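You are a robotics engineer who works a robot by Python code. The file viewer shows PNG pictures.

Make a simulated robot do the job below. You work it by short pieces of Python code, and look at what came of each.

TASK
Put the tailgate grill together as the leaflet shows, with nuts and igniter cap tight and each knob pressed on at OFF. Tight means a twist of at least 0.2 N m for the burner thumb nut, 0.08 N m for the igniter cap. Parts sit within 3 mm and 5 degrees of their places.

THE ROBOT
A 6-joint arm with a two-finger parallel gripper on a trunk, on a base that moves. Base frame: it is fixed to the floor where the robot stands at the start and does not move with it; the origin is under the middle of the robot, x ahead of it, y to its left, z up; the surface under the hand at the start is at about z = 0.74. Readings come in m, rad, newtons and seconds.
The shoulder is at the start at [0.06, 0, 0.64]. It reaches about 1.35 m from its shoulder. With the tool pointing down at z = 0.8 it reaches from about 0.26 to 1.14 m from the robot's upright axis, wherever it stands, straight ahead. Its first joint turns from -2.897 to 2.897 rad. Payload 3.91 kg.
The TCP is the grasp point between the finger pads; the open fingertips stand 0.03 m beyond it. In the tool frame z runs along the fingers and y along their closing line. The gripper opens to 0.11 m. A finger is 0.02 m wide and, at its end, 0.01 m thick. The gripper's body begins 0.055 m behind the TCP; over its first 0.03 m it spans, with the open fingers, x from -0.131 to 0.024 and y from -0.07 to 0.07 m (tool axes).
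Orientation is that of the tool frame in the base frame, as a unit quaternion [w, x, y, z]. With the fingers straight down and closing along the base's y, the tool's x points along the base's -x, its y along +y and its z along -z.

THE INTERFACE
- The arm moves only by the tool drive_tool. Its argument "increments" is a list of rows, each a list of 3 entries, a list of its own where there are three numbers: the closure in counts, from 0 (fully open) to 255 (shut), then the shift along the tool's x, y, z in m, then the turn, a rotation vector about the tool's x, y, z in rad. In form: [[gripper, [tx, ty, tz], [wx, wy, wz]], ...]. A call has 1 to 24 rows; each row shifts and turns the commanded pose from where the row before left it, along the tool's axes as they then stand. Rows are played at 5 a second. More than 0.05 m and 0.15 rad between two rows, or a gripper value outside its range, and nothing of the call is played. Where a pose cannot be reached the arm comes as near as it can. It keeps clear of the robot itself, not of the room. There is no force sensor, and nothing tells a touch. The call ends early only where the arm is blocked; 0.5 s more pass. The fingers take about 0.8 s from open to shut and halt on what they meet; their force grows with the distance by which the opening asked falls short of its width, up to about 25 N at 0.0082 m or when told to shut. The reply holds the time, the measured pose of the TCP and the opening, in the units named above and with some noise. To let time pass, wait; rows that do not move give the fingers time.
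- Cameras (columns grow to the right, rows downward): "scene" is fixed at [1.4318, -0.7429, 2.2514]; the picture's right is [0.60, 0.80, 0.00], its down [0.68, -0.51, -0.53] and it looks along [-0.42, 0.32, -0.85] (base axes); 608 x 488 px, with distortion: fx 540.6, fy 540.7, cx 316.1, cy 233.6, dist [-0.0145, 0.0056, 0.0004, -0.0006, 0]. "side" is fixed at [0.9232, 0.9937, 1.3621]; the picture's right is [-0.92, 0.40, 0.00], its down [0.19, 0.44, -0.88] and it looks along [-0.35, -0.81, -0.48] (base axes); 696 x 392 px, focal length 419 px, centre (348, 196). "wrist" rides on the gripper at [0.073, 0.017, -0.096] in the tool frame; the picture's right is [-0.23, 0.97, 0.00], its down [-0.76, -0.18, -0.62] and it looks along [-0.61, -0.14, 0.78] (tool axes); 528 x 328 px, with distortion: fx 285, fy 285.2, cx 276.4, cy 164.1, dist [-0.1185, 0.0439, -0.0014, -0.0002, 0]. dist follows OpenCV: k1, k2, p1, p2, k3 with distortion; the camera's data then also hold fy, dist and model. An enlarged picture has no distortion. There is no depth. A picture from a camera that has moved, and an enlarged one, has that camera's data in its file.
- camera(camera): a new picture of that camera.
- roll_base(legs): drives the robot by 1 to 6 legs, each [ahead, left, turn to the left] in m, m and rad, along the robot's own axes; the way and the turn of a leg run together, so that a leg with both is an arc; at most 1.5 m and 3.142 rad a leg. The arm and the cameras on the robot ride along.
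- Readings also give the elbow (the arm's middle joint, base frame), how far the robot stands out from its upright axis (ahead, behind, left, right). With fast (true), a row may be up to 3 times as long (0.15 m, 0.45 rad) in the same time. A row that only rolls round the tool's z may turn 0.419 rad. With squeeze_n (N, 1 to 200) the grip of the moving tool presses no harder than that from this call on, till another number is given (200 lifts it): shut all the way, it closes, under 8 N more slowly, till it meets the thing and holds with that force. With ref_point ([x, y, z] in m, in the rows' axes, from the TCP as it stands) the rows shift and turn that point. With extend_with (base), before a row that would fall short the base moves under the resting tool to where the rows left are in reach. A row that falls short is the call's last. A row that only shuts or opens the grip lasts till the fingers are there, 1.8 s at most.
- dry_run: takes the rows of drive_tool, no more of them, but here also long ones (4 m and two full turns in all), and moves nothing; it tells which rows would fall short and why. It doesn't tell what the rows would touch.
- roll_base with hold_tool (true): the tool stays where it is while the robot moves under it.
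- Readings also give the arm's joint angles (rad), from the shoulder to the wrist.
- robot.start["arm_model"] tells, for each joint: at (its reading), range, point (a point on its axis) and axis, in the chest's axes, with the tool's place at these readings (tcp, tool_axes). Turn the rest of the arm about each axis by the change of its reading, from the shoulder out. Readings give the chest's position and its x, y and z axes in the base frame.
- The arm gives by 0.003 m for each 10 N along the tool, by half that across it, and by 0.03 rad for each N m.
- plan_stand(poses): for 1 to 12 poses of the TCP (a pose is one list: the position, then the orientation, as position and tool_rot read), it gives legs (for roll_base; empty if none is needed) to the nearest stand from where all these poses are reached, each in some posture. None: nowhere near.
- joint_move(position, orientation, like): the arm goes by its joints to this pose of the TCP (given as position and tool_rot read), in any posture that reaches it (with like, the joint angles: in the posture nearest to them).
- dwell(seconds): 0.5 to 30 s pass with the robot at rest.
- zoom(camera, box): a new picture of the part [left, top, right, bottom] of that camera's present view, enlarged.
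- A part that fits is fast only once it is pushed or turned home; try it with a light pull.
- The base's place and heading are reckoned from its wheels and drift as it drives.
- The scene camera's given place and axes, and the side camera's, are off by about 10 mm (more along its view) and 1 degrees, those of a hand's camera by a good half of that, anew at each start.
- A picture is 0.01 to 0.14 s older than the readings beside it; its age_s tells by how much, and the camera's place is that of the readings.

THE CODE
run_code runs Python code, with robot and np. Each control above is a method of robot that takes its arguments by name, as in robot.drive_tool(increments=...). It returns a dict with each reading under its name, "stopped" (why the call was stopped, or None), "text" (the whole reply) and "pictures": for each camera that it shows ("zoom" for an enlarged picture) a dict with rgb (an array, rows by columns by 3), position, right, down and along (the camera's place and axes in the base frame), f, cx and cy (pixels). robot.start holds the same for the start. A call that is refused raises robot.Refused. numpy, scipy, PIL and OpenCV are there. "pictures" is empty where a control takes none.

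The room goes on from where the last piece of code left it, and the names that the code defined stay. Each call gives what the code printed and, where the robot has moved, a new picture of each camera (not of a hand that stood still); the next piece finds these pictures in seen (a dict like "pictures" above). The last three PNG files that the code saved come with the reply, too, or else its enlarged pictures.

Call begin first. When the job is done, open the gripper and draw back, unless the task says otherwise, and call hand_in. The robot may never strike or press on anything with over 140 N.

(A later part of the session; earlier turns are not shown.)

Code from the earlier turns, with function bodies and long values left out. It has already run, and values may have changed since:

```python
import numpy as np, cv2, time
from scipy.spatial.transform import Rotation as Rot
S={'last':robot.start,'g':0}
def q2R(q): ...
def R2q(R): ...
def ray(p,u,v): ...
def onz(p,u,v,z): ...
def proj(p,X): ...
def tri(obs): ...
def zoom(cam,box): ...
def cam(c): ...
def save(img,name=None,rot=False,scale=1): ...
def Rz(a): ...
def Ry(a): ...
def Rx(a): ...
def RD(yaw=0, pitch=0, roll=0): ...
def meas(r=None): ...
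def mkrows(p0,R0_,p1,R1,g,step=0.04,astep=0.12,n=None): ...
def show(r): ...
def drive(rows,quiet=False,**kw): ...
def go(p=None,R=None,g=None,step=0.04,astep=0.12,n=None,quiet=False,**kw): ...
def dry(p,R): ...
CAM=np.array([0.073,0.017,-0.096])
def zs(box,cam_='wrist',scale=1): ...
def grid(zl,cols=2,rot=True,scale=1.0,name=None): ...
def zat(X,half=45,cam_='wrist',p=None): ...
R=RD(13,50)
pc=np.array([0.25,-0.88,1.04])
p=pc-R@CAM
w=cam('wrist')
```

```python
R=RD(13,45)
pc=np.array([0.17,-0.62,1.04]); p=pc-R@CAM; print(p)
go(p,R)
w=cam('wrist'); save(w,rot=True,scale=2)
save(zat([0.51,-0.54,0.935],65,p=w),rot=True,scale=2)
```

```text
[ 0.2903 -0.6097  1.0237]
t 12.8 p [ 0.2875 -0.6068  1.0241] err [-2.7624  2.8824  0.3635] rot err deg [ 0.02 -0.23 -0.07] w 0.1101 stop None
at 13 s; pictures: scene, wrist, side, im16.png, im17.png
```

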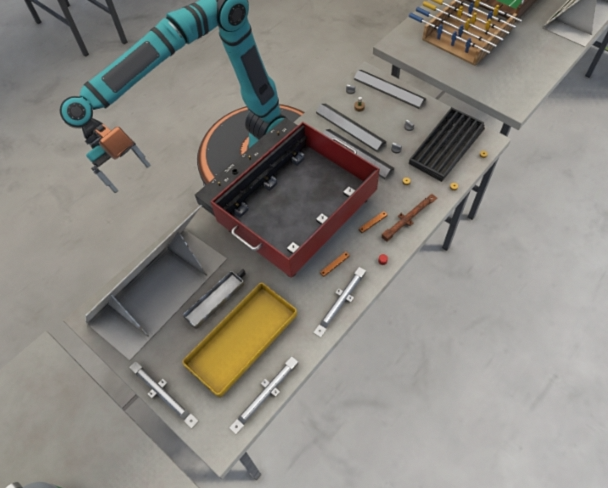

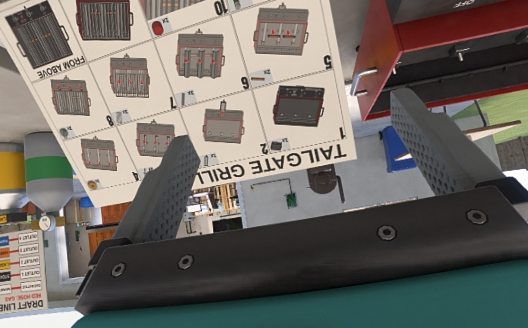

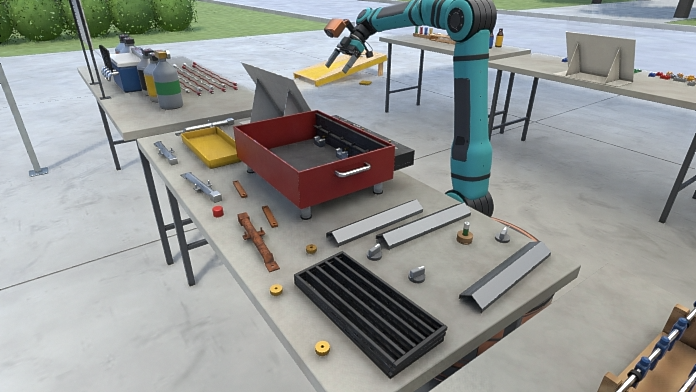

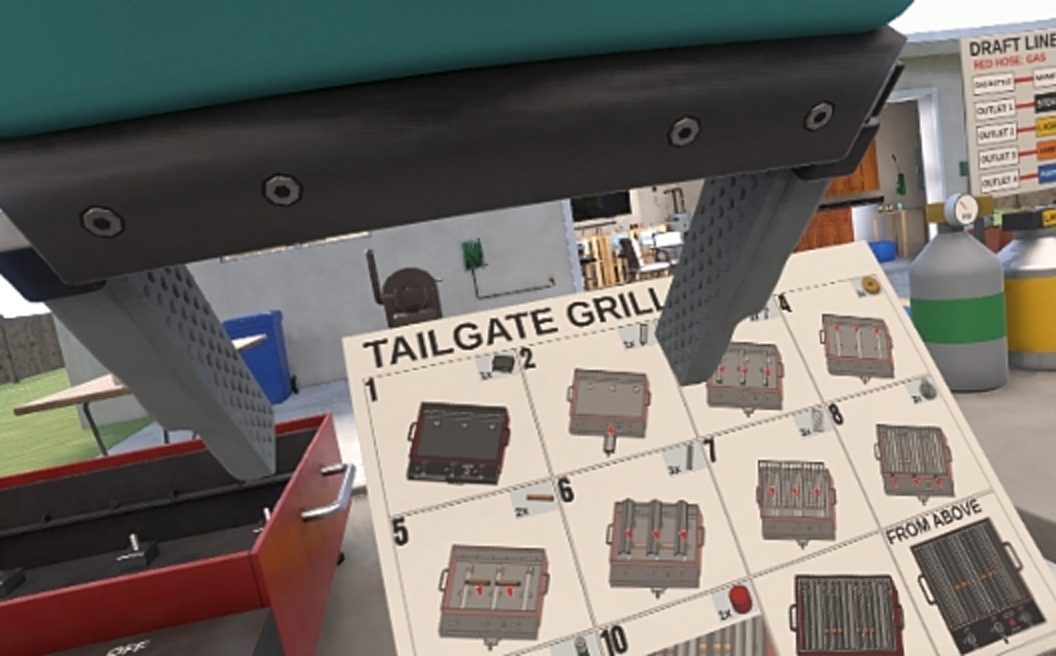

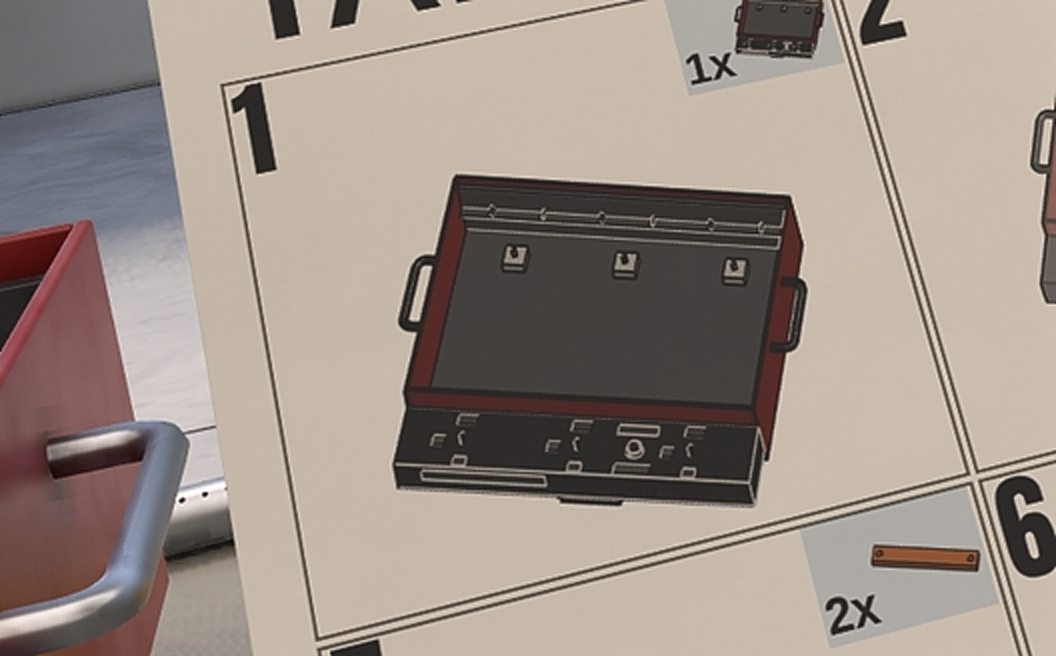

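```python
go([0.3,-0.5,1.15],RD(13,20))
go([0.45,-0.15,1.15],RD(13,0))
def sync(r):
    S['last']=r; S['p'],S['R']=meas(r)
def base(legs,**kw):
    r=robot.roll_base(legs=legs,**kw); sync(r); print(r['text']); return r
base([[-0.22,0,0],[0,-0.35,0]])
```

```text
t 14.4 p [ 0.2987 -0.4982  1.1499] err [-1.3  1.8 -0.1] rot err deg [ 0.07 -0.03 -0.17] w 0.1101 stop None
t 17.2 p [ 0.4482 -0.1474  1.1521] err [-1.8  2.6  2.1] rot err deg [ 0.14 -0.21  0.21] w 0.1101 stop None
clock: 20.6
position: [0.2273, -0.4909, 1.1504]
tool_rot: [0.001, -0.119, 0.993, 0.002]
gripper_width: 0.1101
joint angles: [0.363, -0.281, 0.0, 1.688, 0.002, 1.733, -0.593]
elbow: [-0.2761, -0.3069, 1.2238]
robot x, y, heading: [-0.2209, -0.3494, 0.009]
stands out: [0.585, 0.305, 0.305, 0.305]
chest position: [-0.1622, -0.3476, 0.6406]
chest axes: [[1.0, 0.009, -0.0016], [-0.009, 1.0, 0.0022], [0.0016, -0.0022, 1.0]]
at 21 s; pictures: scene, wrist, side
```

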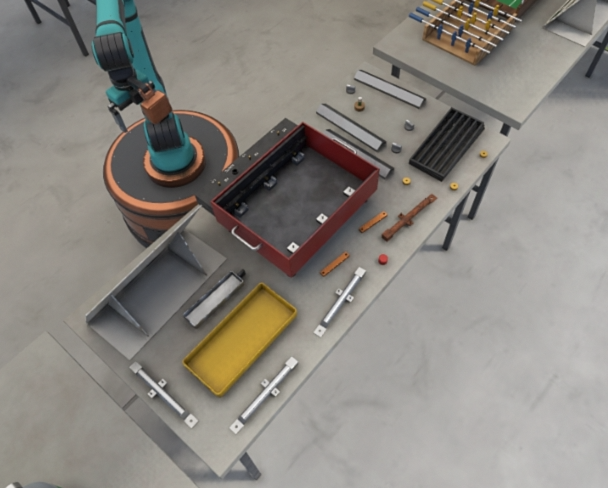

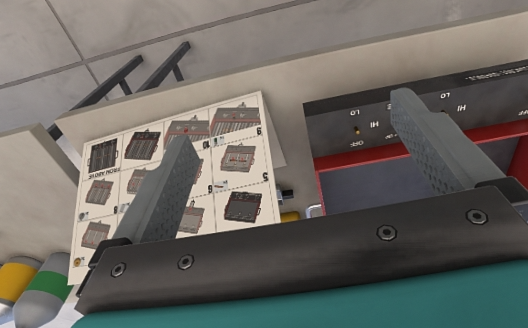

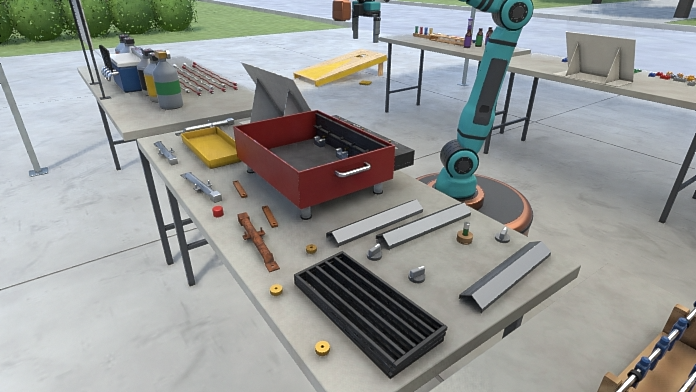

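```python
def campose(p): return np.array(p['position'],float),np.stack([p['right'],p['down'],p['along']],1).astype(float)
ms=[]
for i in range(6):
    r=robot.camera(camera='wrist'); 
    if i==0: print(r.keys(), r['text'])
    pc,Rc=campose(r['pictures']['wrist'])
    print(pc,Rc[:,2], r.get('position'), r.get('tool_rot'))
for i in range(4):
    r=robot.dwell(seconds=0.5); print(r['position'],r['tool_rot'],r['gripper_width'],r['joint angles'])
p,R=meas(robot.start); pc,Rc=campose(robot.start['pictures']['wrist'])
print(R.T@(pc-p)); print(R.T@Rc)
p,R=meas(); pc,Rc=campose(S['last']['pictures']['wrist'])
print(R.T@(pc-p)); print(R.T@Rc)
```

```text
dict_keys(['stopped', 'text', 'taken', 'pictures']) taken
[ 0.1521 -0.4929  1.2472] [ 0.6249  0.0088 -0.7807] None None
[ 0.1521 -0.4929  1.2472] [ 0.6249  0.0088 -0.7807] None None
[ 0.1521 -0.4929  1.2472] [ 0.6249  0.0088 -0.7807] None None
[ 0.1521 -0.4929  1.2472] [ 0.6249  0.0088 -0.7807] None None
[ 0.1521 -0.4929  1.2472] [ 0.6249  0.0088 -0.7807] None None
[ 0.1521 -0.4929  1.2472] [ 0.6249  0.0088 -0.7807] None None
[0.2274, -0.4904, 1.1505] [0.001, -0.119, 0.993, 0.001] 0.1101 [0.365, -0.279, 0.0, 1.688, 0.002, 1.733, -0.595]
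[0.2274, -0.4905, 1.1507] [0.001, -0.12, 0.993, 0.0] 0.1101 [0.365, -0.279, 0.0, 1.688, 0.002, 1.733, -0.595]
[0.2274, -0.4904, 1.1507] [0.001, -0.12, 0.993, 0.0] 0.1101 [0.365, -0.279, 0.0, 1.688, 0.002, 1.733, -0.595]
[0.2274, -0.4904, 1.1507] [0.001, -0.12, 0.993, 0.0] 0.1101 [0.365, -0.279, 0.0, 1.688, 0.002, 1.733, -0.595]
[ 0.0718  0.0174 -0.0968]
[[-0.2248 -0.7617 -0.6078]
 [ 0.9744 -0.1765 -0.1392]
 [-0.0013 -0.6236  0.7818]]
Traceback (most recent call last):
  File "code13", line 13, in <module>
    p,R=meas(); pc,Rc=campose(S['last']['pictures']['wrist'])
                              ~~~~~~~~~~~~~~~~~~~~~^^^^^^^^^
KeyError: 'wrist'
at 23 s; pictures: scene, wrist, side
```

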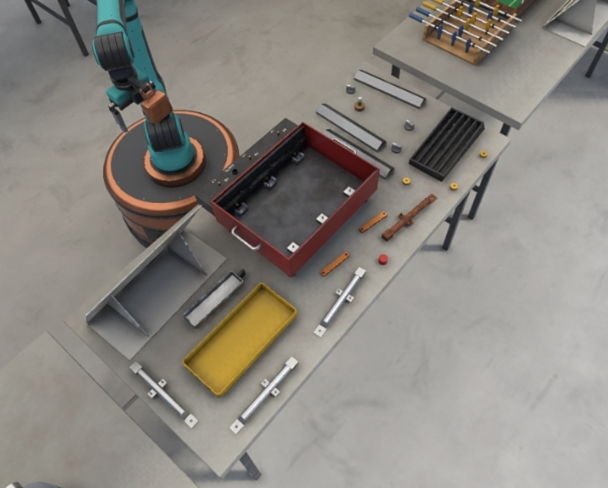

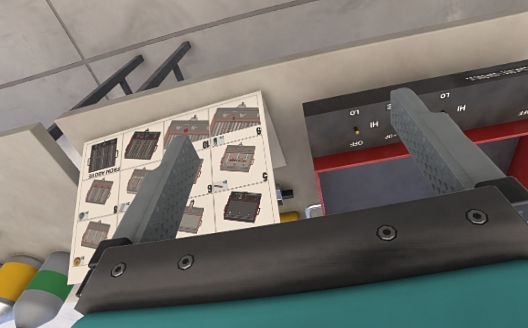

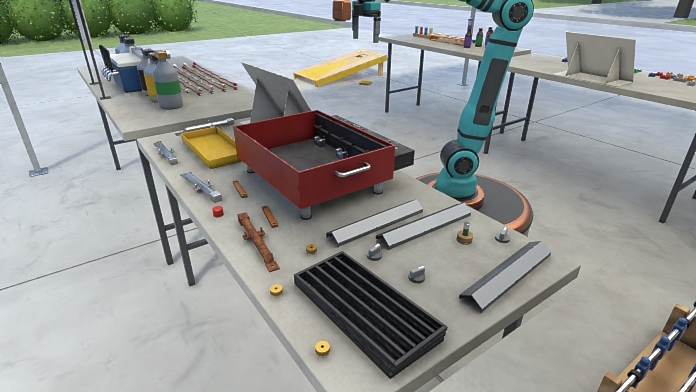

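```python
RCN=np.array([[-0.2248,-0.7617,-0.6078],[0.9744,-0.1765,-0.1392],[-0.0013,-0.6236,0.7818]])
def aim(T,dist,R,pix=(285,85)):
    d=RCN@np.array([(pix[0]-276.4)/285,(pix[1]-164.1)/285,1]); d/=np.linalg.norm(d)
    return np.array(T)-R@(CAM+d*dist)
def settle(t=0.6):
    r=robot.dwell(seconds=t); S['last']=r; return r
def snap(box=(140,0,420,174),t=0.6):
    r=settle(t); z=zoom('wrist',box); z['tp'],z['tR']=meas(r); z['cp']=S['p'].copy(); z['cR']=S['R'].copy(); z['q']=r['joint angles']; return z
T=np.array([0.365,-0.245,0.85])
CAL=[]
go([0.3,-0.3,1.15])
for yaw,pit,rol,d in [(13,0,0,0.3),(13,25,0,0.3),(13,-25,0,0.3),(13,0,25,0.28),(13,0,-25,0.3)]:
    R=RD(yaw,pit,rol); p=aim(T,d,R); go(p,R); CAL.append(snap())
    z=CAL[-1]; pc,Rc=campose(z); print(z['tR'].T@(pc-z['tp']), np.degrees(Rot.from_matrix(z['tR'].T@Rc@RCN.T).as_rotvec()),z['q'])
grid(CAL,cols=3)
```

```text
t 25.1 p [ 0.2987 -0.2985  1.1497] err [-1.3  1.5 -0.3] rot err deg [-0.34 -0.04  0.11] w 0.1101 stop None
t 26.4 p [ 0.3218 -0.2534  1.0299] err [-0.689   0.8284  0.0022] rot err deg [-0.11 -0.01  0.21] w 0.1101 stop None
[ 0.0733  0.0137 -0.096 ] [-0.0481  0.0912  0.0717] [-0.182, -0.178, 0.0, 1.826, 0.0, 1.491, -0.042]
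t 28.4 p [ 0.2512 -0.2702  0.9936] err [-1.1804  0.2142 -1.06  ] rot err deg [-0.32 -0.03  0.1 ] w 0.1101 stop None
[ 0.072   0.016  -0.0953] [-0.0373  0.1336  0.0444] [-0.164, -0.449, 0.0, 2.129, 0.023, 1.026, -0.065]
t 31.1 p [ 0.3997 -0.2347  1.032 ] err [-0.8394  1.509   0.5744] rot err deg [-0.06 -0.12 -0.04] w 0.1101 stop None
[ 0.0723  0.0162 -0.0965] [-0.0316  0.1682  0.1534] [-0.19, 0.103, 0.0, 1.562, -0.012, 1.911, -0.028]
t 33.5 p [ 0.3439 -0.3186  0.9968] err [-1.7613  1.4733  0.6808] rot err deg [-0.22 -0.29 -0.13] w 0.1101 stop None
[ 0.0709  0.0143 -0.0979] [0.1294 0.1684 0.1816] [0.115, -0.112, 0.0, 1.857, 0.405, 1.543, -0.374]
t 36.2 p [ 0.3031 -0.1779  1.0137] err [-2.2984  2.301   0.8985] rot err deg [-0.08 -0.22 -0.13] w 0.1101 stop None
[ 0.0711  0.0156 -0.0952] [-0.0375  0.0423  0.1595] [-0.506, -0.141, 0.0, 1.857, -0.421, 1.557, 0.326]
at 37 s; pictures: scene, wrist, side, im18.png
```

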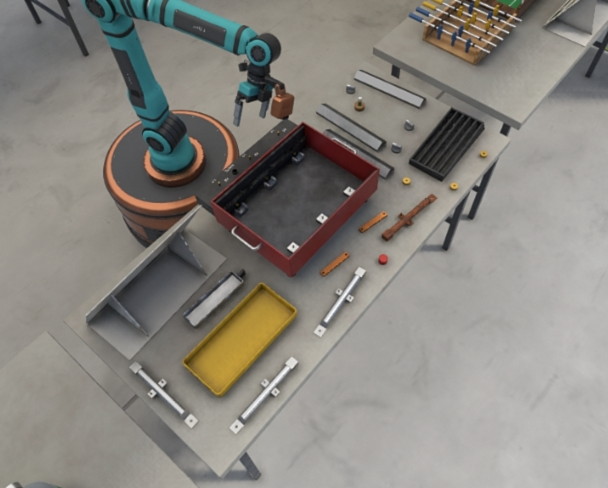

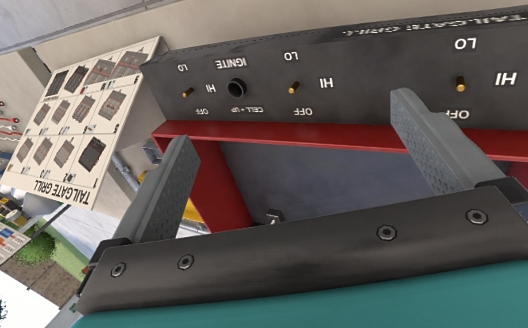

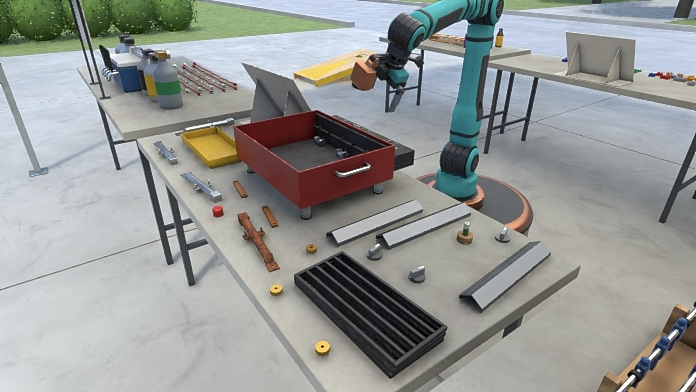

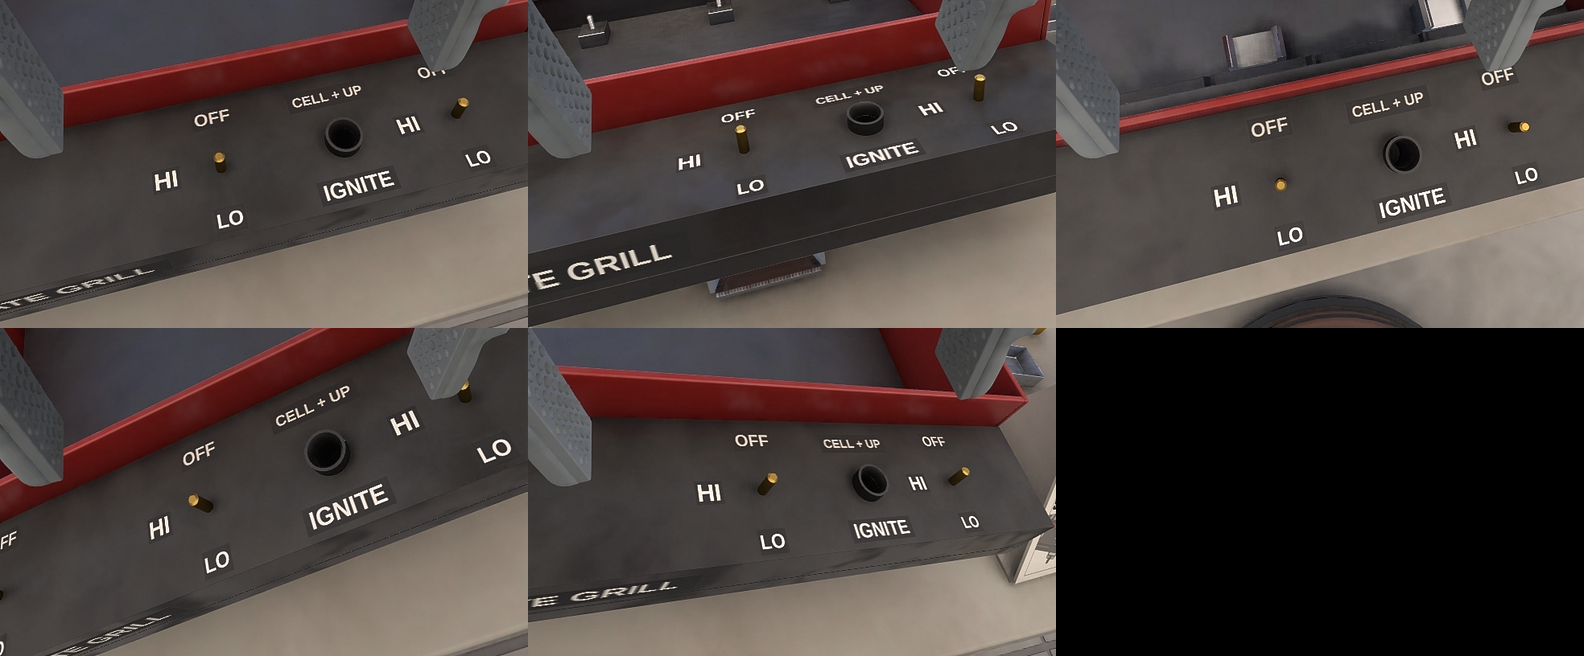

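```python
def goyaw(p,R,**kw):
    return go(p,R,**kw)
for yaw,pit,rol,d in [(58,0,0,0.3),(103,0,0,0.3),(103,20,0,0.32),(140,-10,0,0.3),(58,-15,0,0.27),(-32,0,0,0.3),(-77,0,0,0.3),(-77,20,0,0.32),(-122,-10,0,0.3),(-167,0,0,0.3),(-90,-20,0,0.27),(13,-10,0,0.24)]:
    R=RD(yaw,pit,rol); p=aim(T,d,R); go(p,R,quiet=True); CAL.append(snap())
    z=CAL[-1]; pc,Rc=campose(z); print(p,(z['tp']-p)*1000,z['tR'].T@(pc-z['tp']), np.degrees(Rot.from_matrix(z['tR'].T@Rc@RCN.T).as_rotvec()))
grid(CAL[5:],cols=3)
```

```text
[ 0.3415 -0.2816  1.0299] [0.2344 0.7852 0.1022] [ 0.0733  0.0165 -0.0955] [-0.005   0.011  -0.0198]
[ 0.3742 -0.2875  1.0299] [-1.0284  1.111  -0.1978] [ 0.074   0.0164 -0.096 ] [-0.049   0.0766  0.1454]
[ 0.3894 -0.3584  1.0188] [-1.2947 -0.4891  0.4007] [ 0.0741  0.0155 -0.0963] [ 0.0066  0.0217 -0.025 ]
[ 0.3735 -0.2529  1.0347] [-0.3172  0.8923 -0.218 ] [ 0.0738  0.0189 -0.095 ] [0.0278 0.0242 0.2061]
[ 0.3706 -0.2383  1.0054] [-1.6937  0.1863  0.1389] [ 0.0722  0.0156 -0.0963] [0.1798 0.0679 0.0721]
[ 0.3284 -0.2215  1.0299] [-1.1148  1.8656 -0.5978] [ 0.0709  0.0155 -0.0958] [-0.0024  0.0625  0.067 ]
[ 0.3558 -0.2025  1.0299] [ 0.1284  0.989  -1.7978] [ 0.0712  0.0165 -0.0972] [0.1031 0.046  0.1479]
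[ 0.3406 -0.1316  1.0188] [ 0.2947  1.9891 -0.0993] [ 0.073   0.0169 -0.0949] [0.0459 0.0276 0.206 ]
[ 0.3716 -0.2355  1.0347] [ 0.0699  0.3673 -0.118 ] [ 0.0721  0.0179 -0.0965] [-0.1076  0.115   0.237 ]
[ 0.4075 -0.2358  1.0299] [-4.011   0.1716 -0.1978] [ 0.0722  0.0188 -0.0955] [0.0933 0.0381 0.1515]
[ 0.3638 -0.2672  1.004 ] [-0.114  -3.2346 -1.1153] [ 0.0711  0.0167 -0.0969] [ 0.0866  0.0993 -0.0185]
[ 0.3674 -0.2475  0.9763] [-0.7829 -2.5296 -0.5309] [ 0.0736  0.0147 -0.0953] [0.0517 0.1123 0.1434]
at 72 s; pictures: scene, wrist, side, im19.png
```

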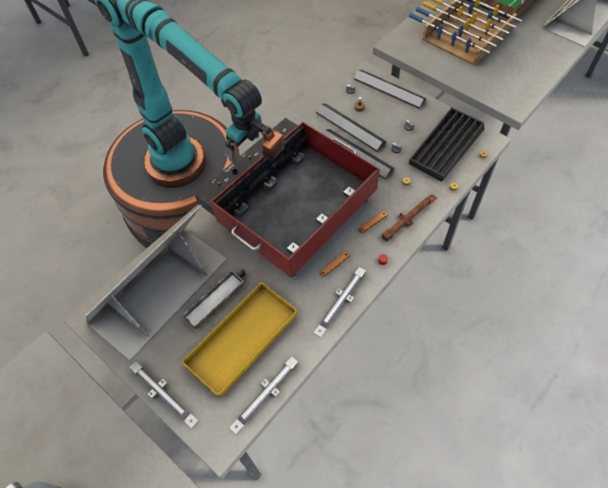

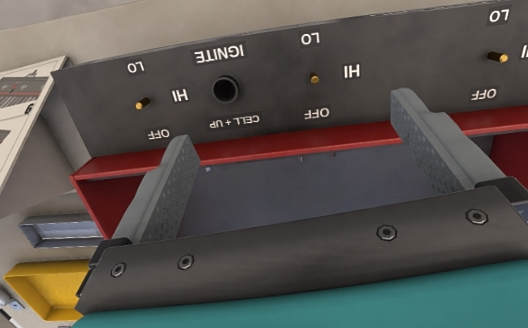

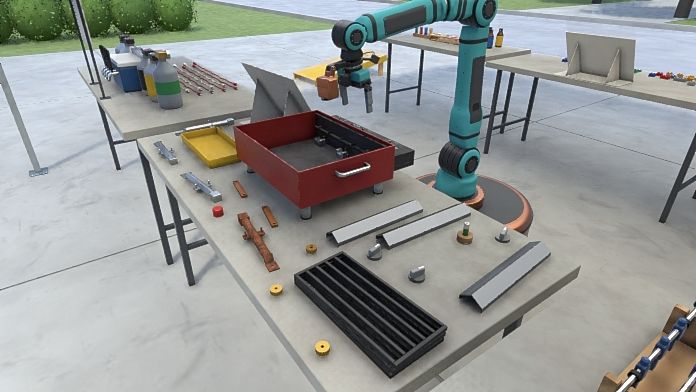

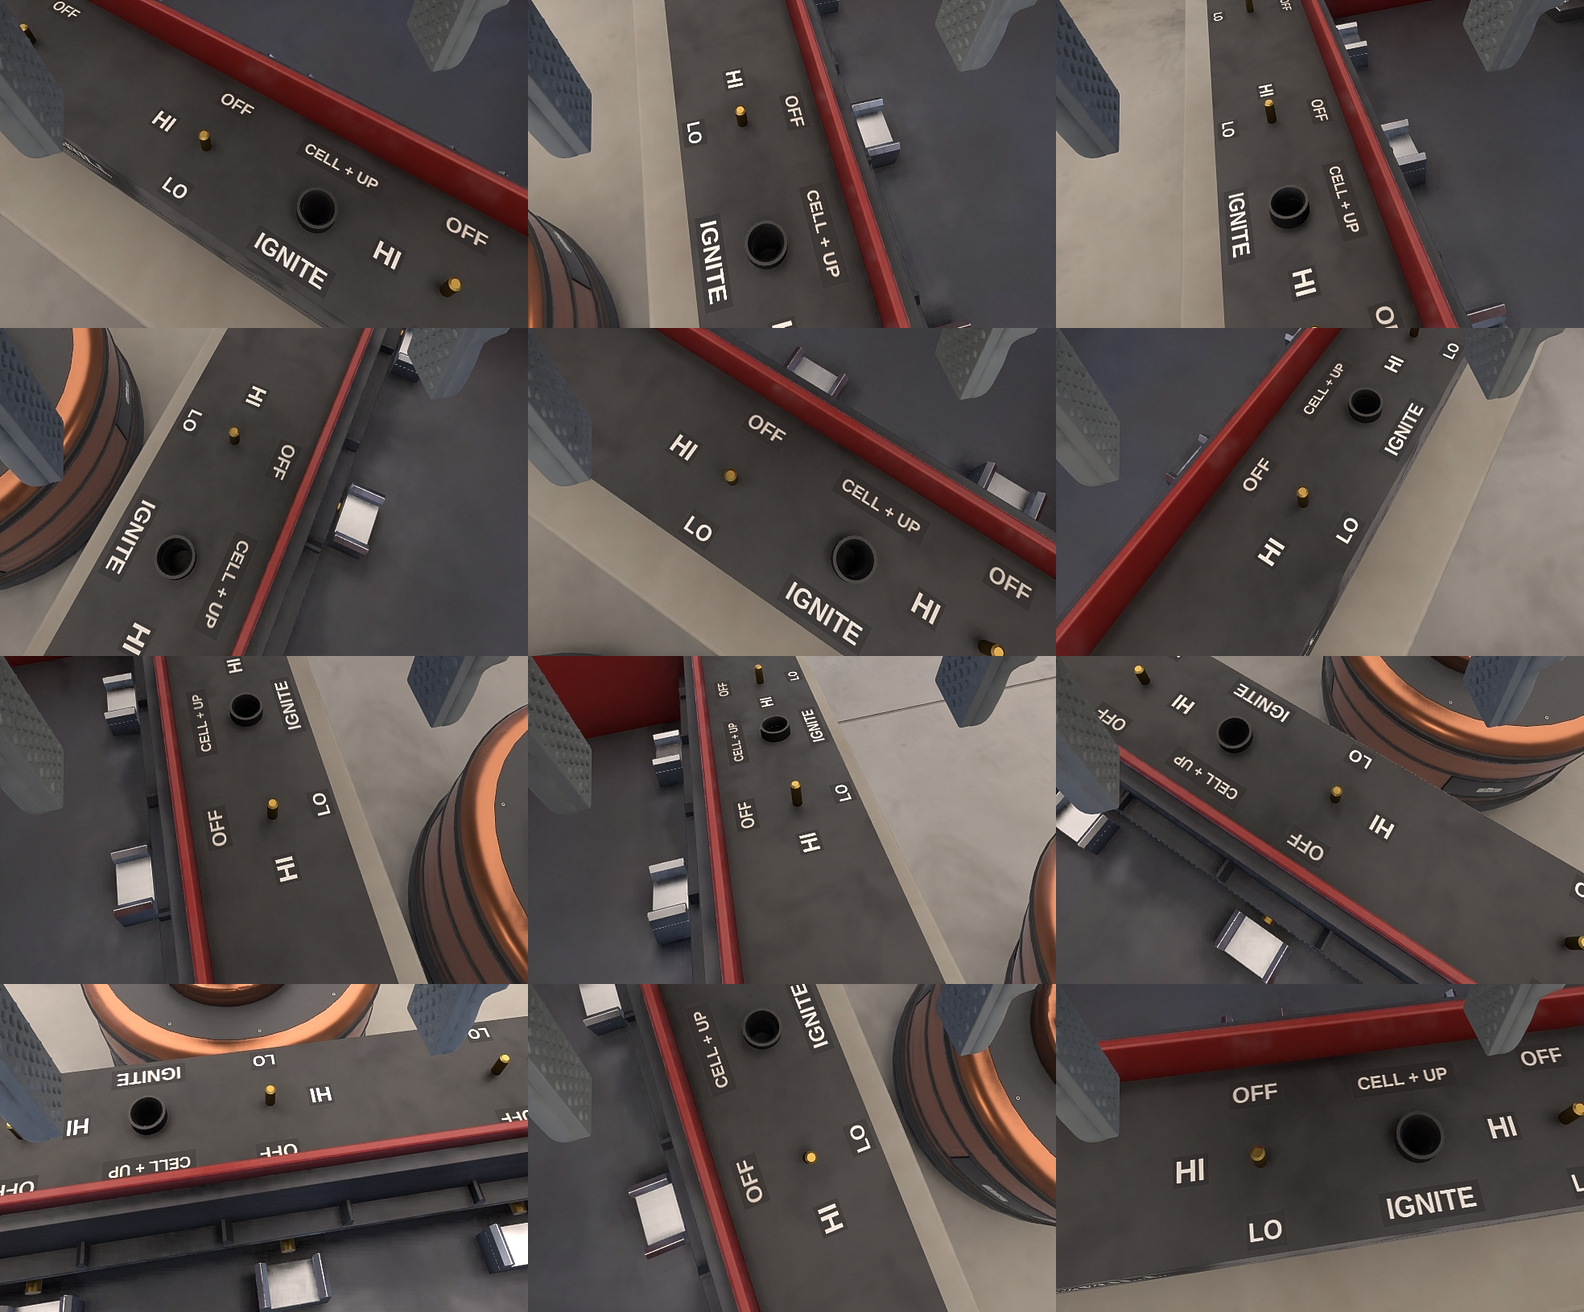

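```python
def planeview(p,c,e1,e2,hw,hh,res):
    # image: columns along e1, rows along e2
    a=np.arange(-hw,hw+1e-9,res); b=np.arange(-hh,hh+1e-9,res)
    X=np.array(c)[None,None]+a[None,:,None]*np.array(e1)+b[:,None,None]*np.array(e2)
    uv=proj(p,X).astype(np.float32)
    im=cv2.remap(np.ascontiguousarray(p['rgb']),uv[...,0],uv[...,1],cv2.INTER_CUBIC,borderValue=0)
    return im,X
def ortho(p,c,hw,hh,res,yaw=13):
    u=Rz(yaw)[:,0]; v=Rz(yaw)[:,1]
    return planeview(p,c,-v,-u,hw,hh,res)
ims=[ortho(z,[0.375,-0.26,0.84],0.13,0.06,0.0005)[0] for z in CAL]
grid(ims,cols=3,rot=False)
```

```text
at 72 s; pictures: im20.png
```

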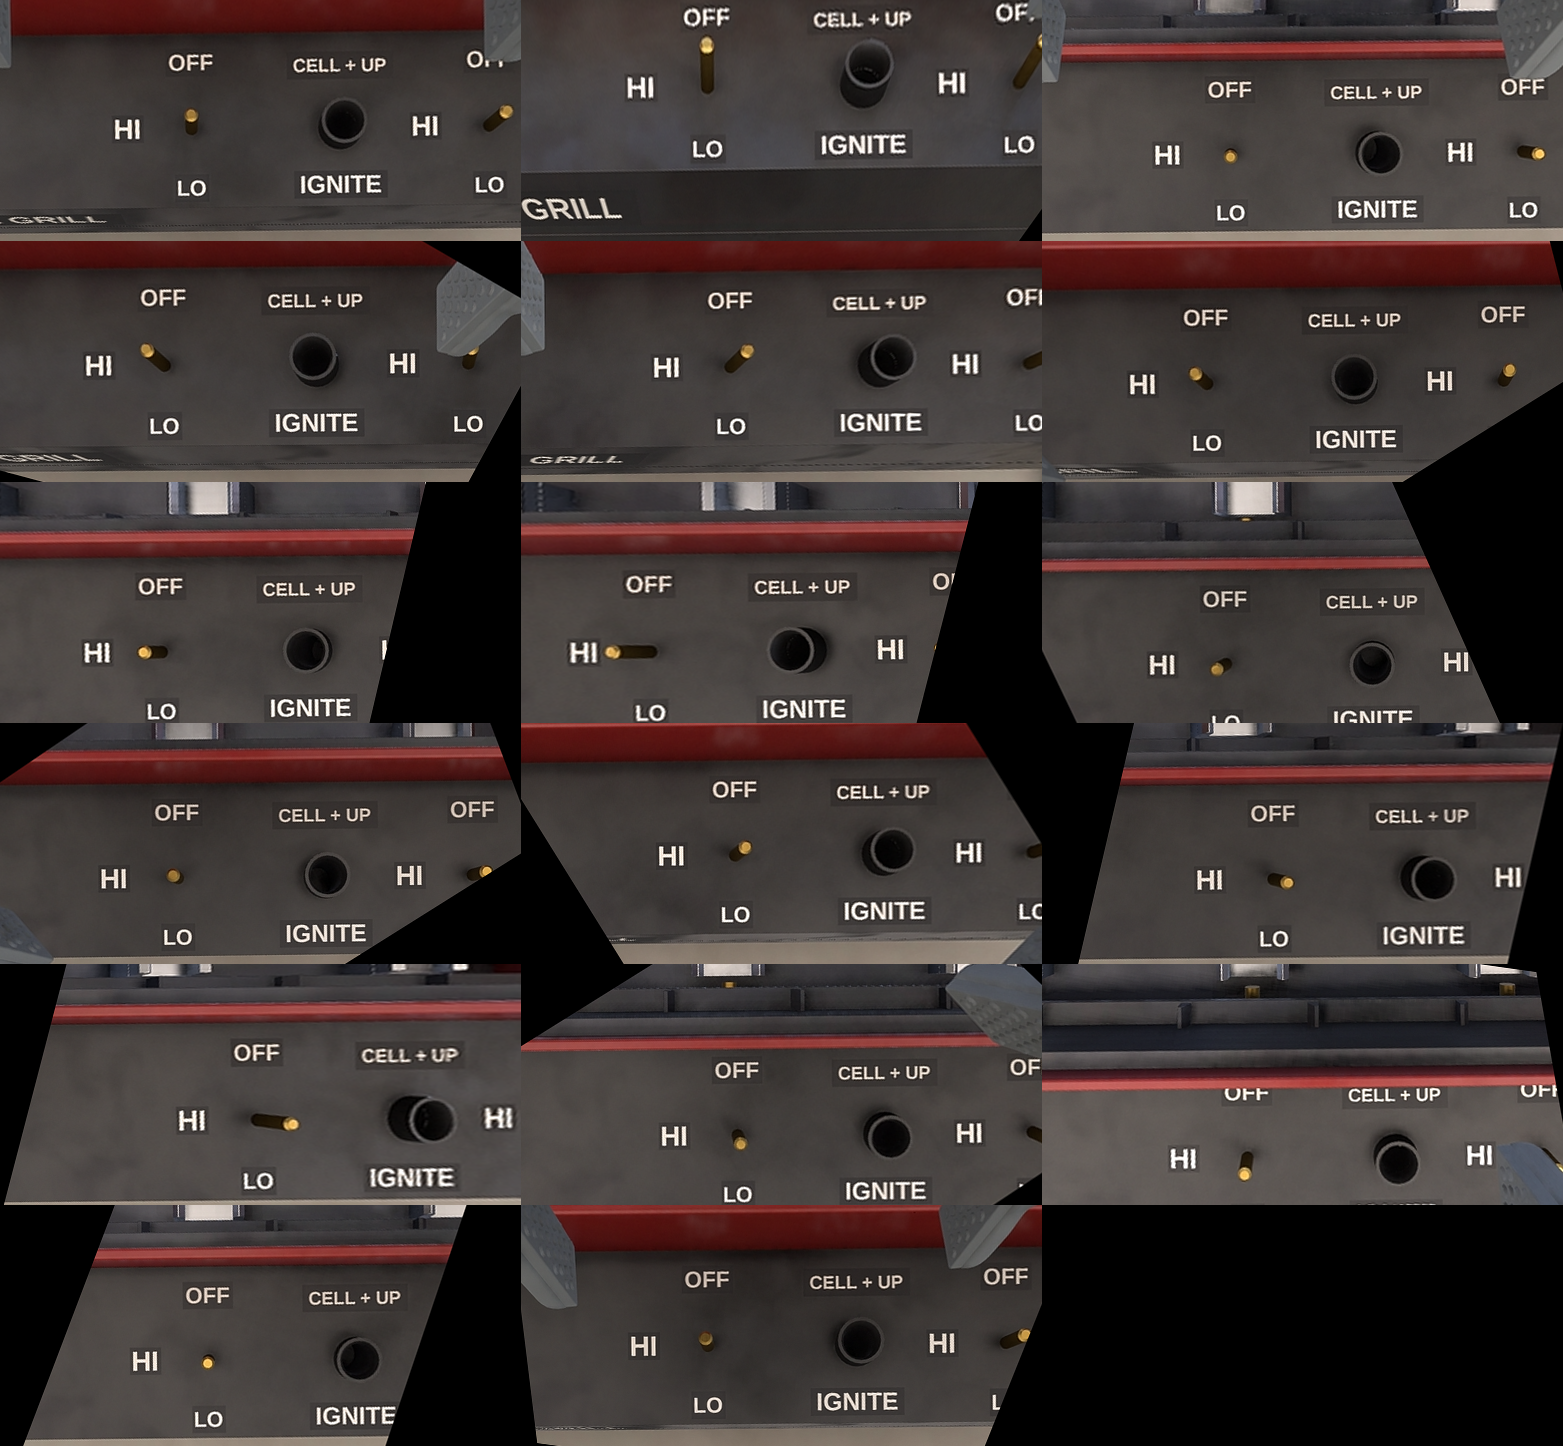

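```python
from scipy.optimize import least_squares
im0,X0=ortho(CAL[2],[0.375,-0.26,0.84],0.13,0.06,0.0005)
labs={'OFF2':(187,90,0.013,0.007),'HI2':(125,155,0.009,0.007),'LO2':(188,212,0.009,0.007),'CELL':(334,92,0.025,0.006),'IGN':(335,209,0.022,0.007),'HI3':(418,152,0.009,0.007),'LO3':(481,210,0.009,0.007)}
ZP=0.865
L0={}
for k,(a,b,hw,hh) in labs.items():
    uv=proj(CAL[2],X0[b,a]); L0[k]=onz(CAL[2],uv[0],uv[1],ZP)
def gray(a): return cv2.cvtColor(a,cv2.COLOR_RGB2GRAY).astype(np.float32)
def subpix(m):
    _,mx,_,(x,y)=cv2.minMaxLoc(m); dx=dy=0
    if 0<x<m.shape[1]-1: dx=0.5*(m[y,x-1]-m[y,x+1])/(m[y,x-1]-2*m[y,x]+m[y,x+1])
    if 0<y<m.shape[0]-1: dy=0.5*(m[y-1,x]-m[y+1,x])/(m[y-1,x]-2*m[y,x]+m[y+1,x])
    return x+dx,y+dy,mx
def match(pref,Xref,p,Xg,hw,hh,sr=0.01,res=0.00025,yaw=13,yaw2=None):
    t,_=ortho(pref,Xref,hw,hh,res,yaw); yaw2=yaw if yaw2 is None else yaw2
    s,X=ortho(p,Xg,hw+sr,hh+sr,res,yaw2)
    m=cv2.matchTemplate(gray(s),gray(t),cv2.TM_CCOEFF_NORMED)
    x,y,sc=subpix(m)
    Xm=np.array(Xg)-Rz(yaw2)[:,1]*(x*res-sr)-Rz(yaw2)[:,0]*(y*res-sr)
    return Xm,proj(p,Xm),sc
OBS=[]
for i,z in enumerate(CAL):
    s=''
    for k,(a,b,hw,hh) in labs.items():
        Xm,uv,sc=match(CAL[2],L0[k],z,L0[k],hw,hh,sr=0.012)
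        s+=f' {k}:{sc:.2f}({(Xm-L0[k])[0]*1000:.1f},{(Xm-L0[k])[1]*1000:.1f})'
        if sc>0.85: OBS.append((i,k,uv))
    print(i,s)
```

```text
0  OFF2:0.99(1.3,-1.2) HI2:0.98(0.9,-1.1) LO2:0.98(0.7,-1.4) CELL:0.94(1.6,-1.8) IGN:0.97(1.0,-2.0) HI3:0.98(1.4,-2.3) LO3:0.98(1.2,-2.7)
1  OFF2:0.93(3.3,1.6) HI2:0.98(2.4,1.9) LO2:0.97(2.0,1.4) CELL:0.86(4.0,0.4) IGN:0.93(2.6,0.3) HI3:0.97(3.6,-0.5) LO3:0.95(3.2,-1.2)
2  OFF2:1.00(0.0,-0.0) HI2:1.00(0.0,-0.0) LO2:1.00(0.0,0.0) CELL:1.00(0.0,0.0) IGN:1.00(0.0,0.0) HI3:1.00(-0.0,0.0) LO3:1.00(0.0,-0.0)
3  OFF2:0.97(2.7,0.5) HI2:0.98(2.1,0.8) LO2:0.98(1.5,0.2) CELL:0.91(2.9,-0.7) IGN:0.96(1.7,-0.9) HI3:0.98(2.3,-1.5) LO3:0.98(1.8,-2.2)
4  OFF2:0.97(0.3,2.0) HI2:0.98(0.2,2.0) LO2:0.97(0.2,2.0) CELL:0.94(0.4,2.0) IGN:0.97(0.4,2.0) HI3:0.98(0.5,2.0) LO3:0.97(0.5,1.9)
5  OFF2:0.97(-4.1,2.5) HI2:0.99(-4.5,2.6) LO2:0.99(-4.7,2.2) CELL:0.96(-3.9,2.0) IGN:0.96(-4.4,1.7) HI3:0.98(-4.0,1.6) LO3:0.18(4.6,11.1)
6  OFF2:0.98(-9.3,-1.4) HI2:0.98(-9.6,-1.2) LO2:0.97(-9.8,-1.5) CELL:0.96(-9.2,-1.9) IGN:0.98(-9.6,-2.0) HI3:0.47(-11.3,6.8) LO3:0.00(9.0,14.4)
7  OFF2:0.96(-9.3,0.7) HI2:0.94(-10.1,1.1) LO2:0.95(-10.5,0.1) CELL:0.90(-9.0,-0.9) IGN:0.94(-9.9,-1.4) HI3:0.98(-9.3,-1.9) LO3:0.02(9.0,14.4)
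8  OFF2:0.98(-10.1,-7.1) HI2:0.99(-10.2,-7.0) LO2:0.98(-10.4,-7.1) CELL:0.98(-10.1,-7.1) IGN:0.98(-10.3,-7.2) HI3:0.94(-10.2,-7.2) LO3:0.17(-13.0,9.3)
9  OFF2:0.98(-4.7,1.1) HI2:0.97(-4.8,1.1) LO2:0.99(-4.8,1.0) CELL:0.98(-4.6,1.1) IGN:0.98(-4.7,1.0) HI3:0.97(-4.6,1.1) LO3:0.00(13.4,-4.7)
10  OFF2:0.98(4.4,-4.1) HI2:0.98(4.1,-4.0) LO2:0.98(4.0,-4.2) CELL:0.96(4.6,-4.6) IGN:0.98(4.1,-4.7) HI3:0.98(4.5,-5.0) LO3:0.98(4.3,-5.5)
11  OFF2:0.97(2.6,-10.8) HI2:0.97(2.3,-10.6) LO2:0.98(2.0,-10.9) CELL:0.93(2.8,-11.5) IGN:0.96(2.1,-11.8) HI3:0.81(2.5,-11.7) LO3:0.04(-14.4,9.0)
12  OFF2:0.97(3.3,-9.6) HI2:0.97(2.8,-9.3) LO2:0.95(2.4,-10.1) CELL:0.88(3.6,-10.9) IGN:0.91(2.7,-11.5) HI3:0.73(3.2,-11.6) LO3:0.34(1.4,-7.7)
13  OFF2:0.99(-0.8,-12.0) HI2:0.98(-1.0,-11.9) LO2:0.98(-1.2,-12.1) CELL:0.98(-0.7,-12.3) IGN:0.97(-1.0,-12.6) HI3:0.96(-0.8,-12.5) LO3:0.22(2.4,-2.6)
14  OFF2:0.82(-6.4,-12.0) HI2:0.97(-6.7,-11.9) LO2:0.97(-6.8,-12.1) CELL:0.92(-6.3,-12.2) IGN:0.96(-6.6,-12.4) HI3:0.99(-6.3,-12.5) LO3:0.19(-9.9,-7.0)
15  OFF2:0.97(1.9,-9.9) HI2:0.98(2.1,-10.1) LO2:0.97(2.1,-9.9) CELL:0.98(2.0,-9.6) IGN:0.93(2.1,-9.6) HI3:0.22(5.7,6.7) LO3:0.00(9.0,14.4)
16  OFF2:0.98(-0.5,-0.8) HI2:0.98(-0.3,-1.0) LO2:0.98(-0.2,-0.8) CELL:0.97(-0.5,-0.4) IGN:0.97(-0.3,-0.3) HI3:0.98(-0.4,-0.2) LO3:0.32(-1.7,5.9)
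at 72 s; pictures: none, as the robot has not moved
```

```python
keys=list(labs)
def withpose(z,pc,Rc):
    d=dict(z); d['position']=pc; d['right'],d['down'],d['along']=Rc[:,0],Rc[:,1],Rc[:,2]; return d
def orth(R):
    U,_,V=np.linalg.svd(R); return U@V
RCN=orth(RCN)
def basepose(z,mode):
    if mode=='pic':
        pc,Rc=campose(z); return pc,orth(Rc)
    if mode=='read': return z['tp']+z['tR']@CAM, z['tR']@RCN
    if mode=='cmd': return z['cp']+z['cR']@CAM, z['cR']@RCN
def solve(mode):
    B=[basepose(z,mode) for z in CAL]
    def f(x):
        out=[]
        dR=Rot.from_rotvec(x[3:6]).as_matrix()
        cams=[withpose(z,b[0]+b[1]@x[:3],b[1]@dR) for z,b in zip(CAL,B)]
        for i,k,uv in OBS:
            j=keys.index(k); out.append(proj(cams[i],x[6+3*j:9+3*j])-uv)
        return np.concatenate(out)
    x0=np.concatenate([np.zeros(6)]+[L0[k] for k in keys])
    s=least_squares(f,x0,x_scale=0.001)
    res=s.fun.reshape(-1,2)
    print(mode,'rms px',np.sqrt((res**2).mean()),'dt mm',s.x[:3]*1000,'drot',np.degrees(s.x[3:6]))
    print(s.x[6:].reshape(-1,3))
    idx=np.array([o[0] for o in OBS]); print(np.array([res[idx==i].mean(0) for i in range(len(CAL))]).T.round(1))
    cov=np.linalg.inv(s.jac.T@s.jac)*(res**2).mean()*6; print('sd',np.sqrt(np.diag(cov))[:9]*1000)
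    return s.x
print(CAL[0]['f'])
XS={m:solve(m) for m in ['pic','read','cmd']}
```

```text
507.0
pic rms px 1.096526740936048 dt mm [ -3.0619   0.958  -15.6247] drot [ 0.1627 -0.8074  0.3942]
[[ 0.3785 -0.2263  0.8654]
 [ 0.3413 -0.2037  0.8654]
 [ 0.3208 -0.2394  0.8655]
 [ 0.3928 -0.2961  0.8656]
 [ 0.3375 -0.3087  0.8657]
 [ 0.3731 -0.3421  0.8658]
 [ 0.3524 -0.3786  0.8656]]
[[ 3.1 -1.3  0.6  0.6 -1.8 -1.  -0.6 -0.1 -0.9 -0.6 -0.4  0.9  0.6 -0.1  0.4 -0.   0.8]
 [-0.4  0.1  1.2 -1.2 -1.  -1.5 -0.2 -0.3  0.8 -0.  -0.1 -2.   1.5  1.5  0.3  0.6  1. ]]
sd [ 1.8156  3.0187  9.9022  5.4228  7.4274 13.8061  0.6917  0.8072  1.1988]
read rms px 1.0942558995163953 dt mm [ -7.2721   4.2366 -25.4   ] drot [ 0.1844 -0.3889  1.2306]
[[ 0.3787 -0.2245  0.8676]
 [ 0.3406 -0.2009  0.8676]
 [ 0.3191 -0.2375  0.8673]
 [ 0.3928 -0.2965  0.8673]
 [ 0.3357 -0.3091  0.8672]
 [ 0.3721 -0.3438  0.8671]
 [ 0.3503 -0.3809  0.8658]]
[[ 0.5  1.   1.7 -0.5 -1.8  1.2 -0.7 -1.3  1.  -0.8 -0.3 -0.3 -0.7  0.1  0.6 -0.1 -0. ]
 [-1.5  0.1 -0.6  2.   1.1 -1.5 -0.4  0.1 -0.3  2.4  0.7 -0.7 -0.3  0.   0.3  0.3 -2. ]]
sd [ 1.9124  3.1523 10.2301  5.4774  7.5585 13.9075  0.7093  0.838   1.2312]
cmd rms px 2.9404496276510304 dt mm [ -7.8312   6.0606 -15.0699] drot [ 0.9044  0.4168 -0.8988]
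[[ 0.3784 -0.2251  0.8677]
 [ 0.3413 -0.2028  0.8673]
 [ 0.3212 -0.2386  0.8675]
 [ 0.3932 -0.2943  0.8682]
 [ 0.3385 -0.3076  0.8679]
 [ 0.3744 -0.3402  0.8688]
 [ 0.3566 -0.3772  0.8675]]
[[ 1.4 -0.3  1.4  1.  -0.9 -0.1 -1.2 -1.8 -1.2  1.9 -0.6 -0.2  0.3 -1.9  4.2  2.5 -4.2]
 [-0.8 -1.3 -1.4  0.2  0.4  0.9  2.3  0.7  1.2 -1.8 -0.7 -2.7  0.   1.7 -2.5  2.6  1.8]]
sd [ 4.8702  8.5493 26.4202 14.6728 20.076  37.9338  1.8262  2.2014  3.228 ]
at 72 s; pictures: none, as the robot has not moved
```

```python
T=np.array([0.357,-0.275,0.866])
def snapat(X,half=0.1,t=0.6,minhalf=44):
    r=settle(t); tp,tR=meas(r)
    pc=tp+tR@CAM; Rc=tR@RCN
    p={'position':pc,'right':Rc[:,0],'down':Rc[:,1],'along':Rc[:,2],'f':285.,'fy':285.2,'cx':276.4,'cy':164.1,'dist':[-0.1185,0.0439,-0.0014,-0.0002,0]}
    u,v=proj(p,X); d=(np.array(X)-pc)@Rc[:,2]
    hw=min(264,max(minhalf,half/d*285)); hh=hw*328/528
    u=np.clip(u,hw,528-hw); v=np.clip(v,hh,328-hh)
    z=zoom('wrist',[round(u-hw),round(v-hh),round(u+hw),round(v+hh)])
    z['tp'],z['tR']=tp,tR; z['cp']=S['p'].copy(); z['cR']=S['R'].copy(); z['q']=r['joint angles']; z['w']=r['gripper_width']; return z
n0=len(CAL)
for yaw,pit,rol,d,pix in [(13,0,0,0.19,(285,70)),(13,15,0,0.2,(285,70)),(13,0,0,0.5,(285,85)),(13,0,0,0.42,(90,90)),(13,0,0,0.4,(470,50)),(13,-20,0,0.36,(280,180)),(13,10,0,0.3,(285,30)),(90,0,0,0.22,(285,90)),(90,0,0,0.45,(285,90)),(90,-20,0,0.36,(80,80)),(13,-20,0,0.2,(285,80)),(-70,0,0,0.22,(285,90)),(-70,0,0,0.45,(285,90)),(-150,-20,0,0.22,(285,90)),(-150,-25,0,0.45,(285,90))]:
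    R=RD(yaw,pit,rol); p=aim(T,d,R,pix)
    print(p)
    if p[2]<0.955: 
        pass
```

```text
[ 0.3661 -0.2808  0.9481]
[ 0.3394 -0.2865  0.9554]
[ 0.2362 -0.2903  1.2298]
[ 0.2876 -0.0509  1.0945]
[ 0.3344 -0.4889  1.0937]
[ 0.2592 -0.2646  1.0834]
[ 0.3294 -0.2914  1.0594]
[ 0.3604 -0.2907  0.9709]
[ 0.3462 -0.3833  1.1809]
[ 0.1555 -0.2058  1.035 ]
[ 0.3865 -0.2743  0.9504]
[ 0.3484 -0.2615  0.9709]
[ 0.3301 -0.1695  1.1809]
[ 0.337  -0.2826  0.9699]
[ 0.3322 -0.3018  1.1972]
at 72 s; pictures: none, as the robot has not moved
```

```python
for yaw,pit,rol,d,pix in [(13,0,0,0.2,(285,70)),(13,15,0,0.21,(285,70)),(13,0,0,0.5,(285,85)),(13,0,0,0.42,(90,90)),(13,0,0,0.42,(470,50)),(13,-20,0,0.36,(280,180)),(13,10,0,0.3,(285,30)),(90,0,0,0.22,(285,90)),(90,0,0,0.45,(285,90)),(90,-20,0,0.36,(80,80)),(13,-20,0,0.21,(285,80)),(-70,0,0,0.22,(285,90)),(-70,0,0,0.45,(285,90)),(-150,-20,0,0.22,(285,90)),(-150,-25,0,0.45,(285,90))]:
    R=RD(yaw,pit,rol); p=aim(T,d,R,pix)
    if p[2]>S['p'][2]: go([S['p'][0],S['p'][1],p[2]],quiet=True)
    elif Rot.from_matrix(S['R'].T@R).magnitude()>0.6: go([p[0],p[1],max(S['p'][2],1.0)],R,quiet=True)
    go(p,R,quiet=True); CAL.append(snapat(T,0.11))
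L1={k:XS['pic'][6+3*j:9+3*j] for j,k in enumerate(keys)}
def corr(z,x,mode='pic'):
    b=basepose(z,mode); return withpose(z,b[0]+b[1]@x[:3],b[1]@Rot.from_rotvec(x[3:6]).as_matrix())
OBS=[]
ref=corr(CAL[2],XS['pic'])
for i,z in enumerate(CAL):
    s=''; zc=corr(z,XS['pic'])
    for k,(a,b,hw,hh) in labs.items():
        Xm,uv,sc=match(ref,L1[k],zc,L1[k],hw,hh,sr=0.008)
        s+=f' {k}:{sc:.2f}({(Xm-L1[k])[0]*1000:.1f},{(Xm-L1[k])[1]*1000:.1f})'
        if sc>0.9: OBS.append((i,k,uv))
    if i>=n0: print(i,s)
```

```text
17  OFF2:0.98(-0.9,1.3) HI2:0.99(-0.9,1.4) LO2:0.98(-1.0,1.5) CELL:0.98(-1.1,1.4) IGN:0.98(-1.1,1.6) HI3:0.99(-1.2,1.5) LO3:0.99(-1.2,1.8)
18  OFF2:0.97(1.5,1.5) HI2:0.98(1.3,1.8) LO2:0.99(1.0,1.7) CELL:0.96(1.4,1.1) IGN:0.98(0.9,1.4) HI3:0.98(1.0,1.1) LO3:0.98(1.0,1.1)
19  OFF2:0.99(2.4,-3.0) HI2:0.98(2.6,-3.1) LO2:0.99(2.7,-2.7) CELL:0.94(2.2,-2.4) IGN:0.97(2.5,-2.2) HI3:0.97(2.3,-1.9) LO3:0.96(2.5,-1.3)
20  OFF2:0.98(2.0,-2.9) HI2:0.98(1.8,-2.6) LO2:0.98(1.6,-2.6) CELL:0.97(2.0,-3.3) IGN:0.98(1.6,-2.9) HI3:0.98(1.8,-3.3) LO3:0.98(1.8,-3.3)
21  OFF2:0.98(1.6,0.9) HI2:0.99(2.0,0.5) LO2:0.98(2.1,1.0) CELL:0.92(1.3,2.0) IGN:0.95(1.8,2.0) HI3:0.98(1.4,2.6) LO3:0.97(1.6,3.5)
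22  OFF2:0.97(2.7,0.8) HI2:0.98(2.7,0.7) LO2:0.98(2.7,0.9) CELL:0.96(2.8,1.0) IGN:0.98(2.8,1.1) HI3:0.98(2.8,1.2) LO3:0.99(3.0,1.4)
23  OFF2:0.98(-1.4,-0.8) HI2:0.98(-1.2,-0.7) LO2:0.95(-1.2,-0.4) CELL:0.97(-1.7,-0.3) IGN:0.97(-1.5,0.0) HI3:0.99(-1.8,0.1) LO3:0.98(-1.6,0.6)
24  OFF2:0.98(1.4,2.2) HI2:0.97(1.2,2.2) LO2:0.97(1.0,1.9) CELL:0.98(1.1,1.8) IGN:0.99(0.8,1.7) HI3:0.97(0.8,1.8) LO3:0.00(6.0,9.6)
25  OFF2:0.98(1.7,1.8) HI2:0.96(1.8,1.8) LO2:0.99(1.7,1.7) CELL:0.94(1.5,2.0) IGN:0.97(1.6,2.0) HI3:0.96(1.4,2.2) LO3:0.00(6.0,9.6)
26  OFF2:0.98(6.0,1.5) HI2:0.82(5.5,1.5) LO2:0.98(5.1,1.3) CELL:0.97(5.8,1.4) IGN:0.98(5.1,1.3) HI3:0.98(5.2,1.5) LO3:0.00(6.0,9.6)
27  OFF2:0.99(0.2,0.9) HI2:0.98(-0.0,1.0) LO2:0.98(-0.1,0.8) CELL:0.98(0.4,0.6) IGN:0.98(0.0,0.5) HI3:0.98(0.3,0.3) LO3:0.98(0.2,0.2)
28  OFF2:0.97(0.0,2.0) HI2:0.22(2.2,-7.7) LO2:0.98(-0.0,2.0) CELL:0.98(-0.2,2.2) IGN:0.97(-0.1,2.1) HI3:0.97(-0.2,2.4) LO3:0.57(-0.2,2.4)
29  OFF2:0.97(0.0,-0.5) HI2:0.60(0.3,-0.5) LO2:0.98(0.4,-0.3) CELL:0.96(-0.3,0.2) IGN:0.97(0.0,0.3) HI3:0.99(-0.4,0.7) LO3:0.00(6.0,9.6)
30  OFF2:0.98(0.5,0.0) HI2:0.99(0.3,0.4) LO2:0.98(0.1,0.2) CELL:0.96(0.3,-0.0) IGN:0.98(0.4,0.0) HI3:0.97(0.3,0.3) LO3:0.98(0.4,0.6)
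31  OFF2:0.97(-1.8,2.3) HI2:0.98(-1.8,2.3) LO2:0.98(-1.6,2.4) CELL:0.95(-1.8,2.7) IGN:0.98(-1.4,2.7) HI3:0.97(-1.6,3.1) LO3:0.97(-1.3,3.7)
at 124 s; pictures: scene, wrist, side, 153_zoom.png, 157_zoom.png, 161_zoom.png
```

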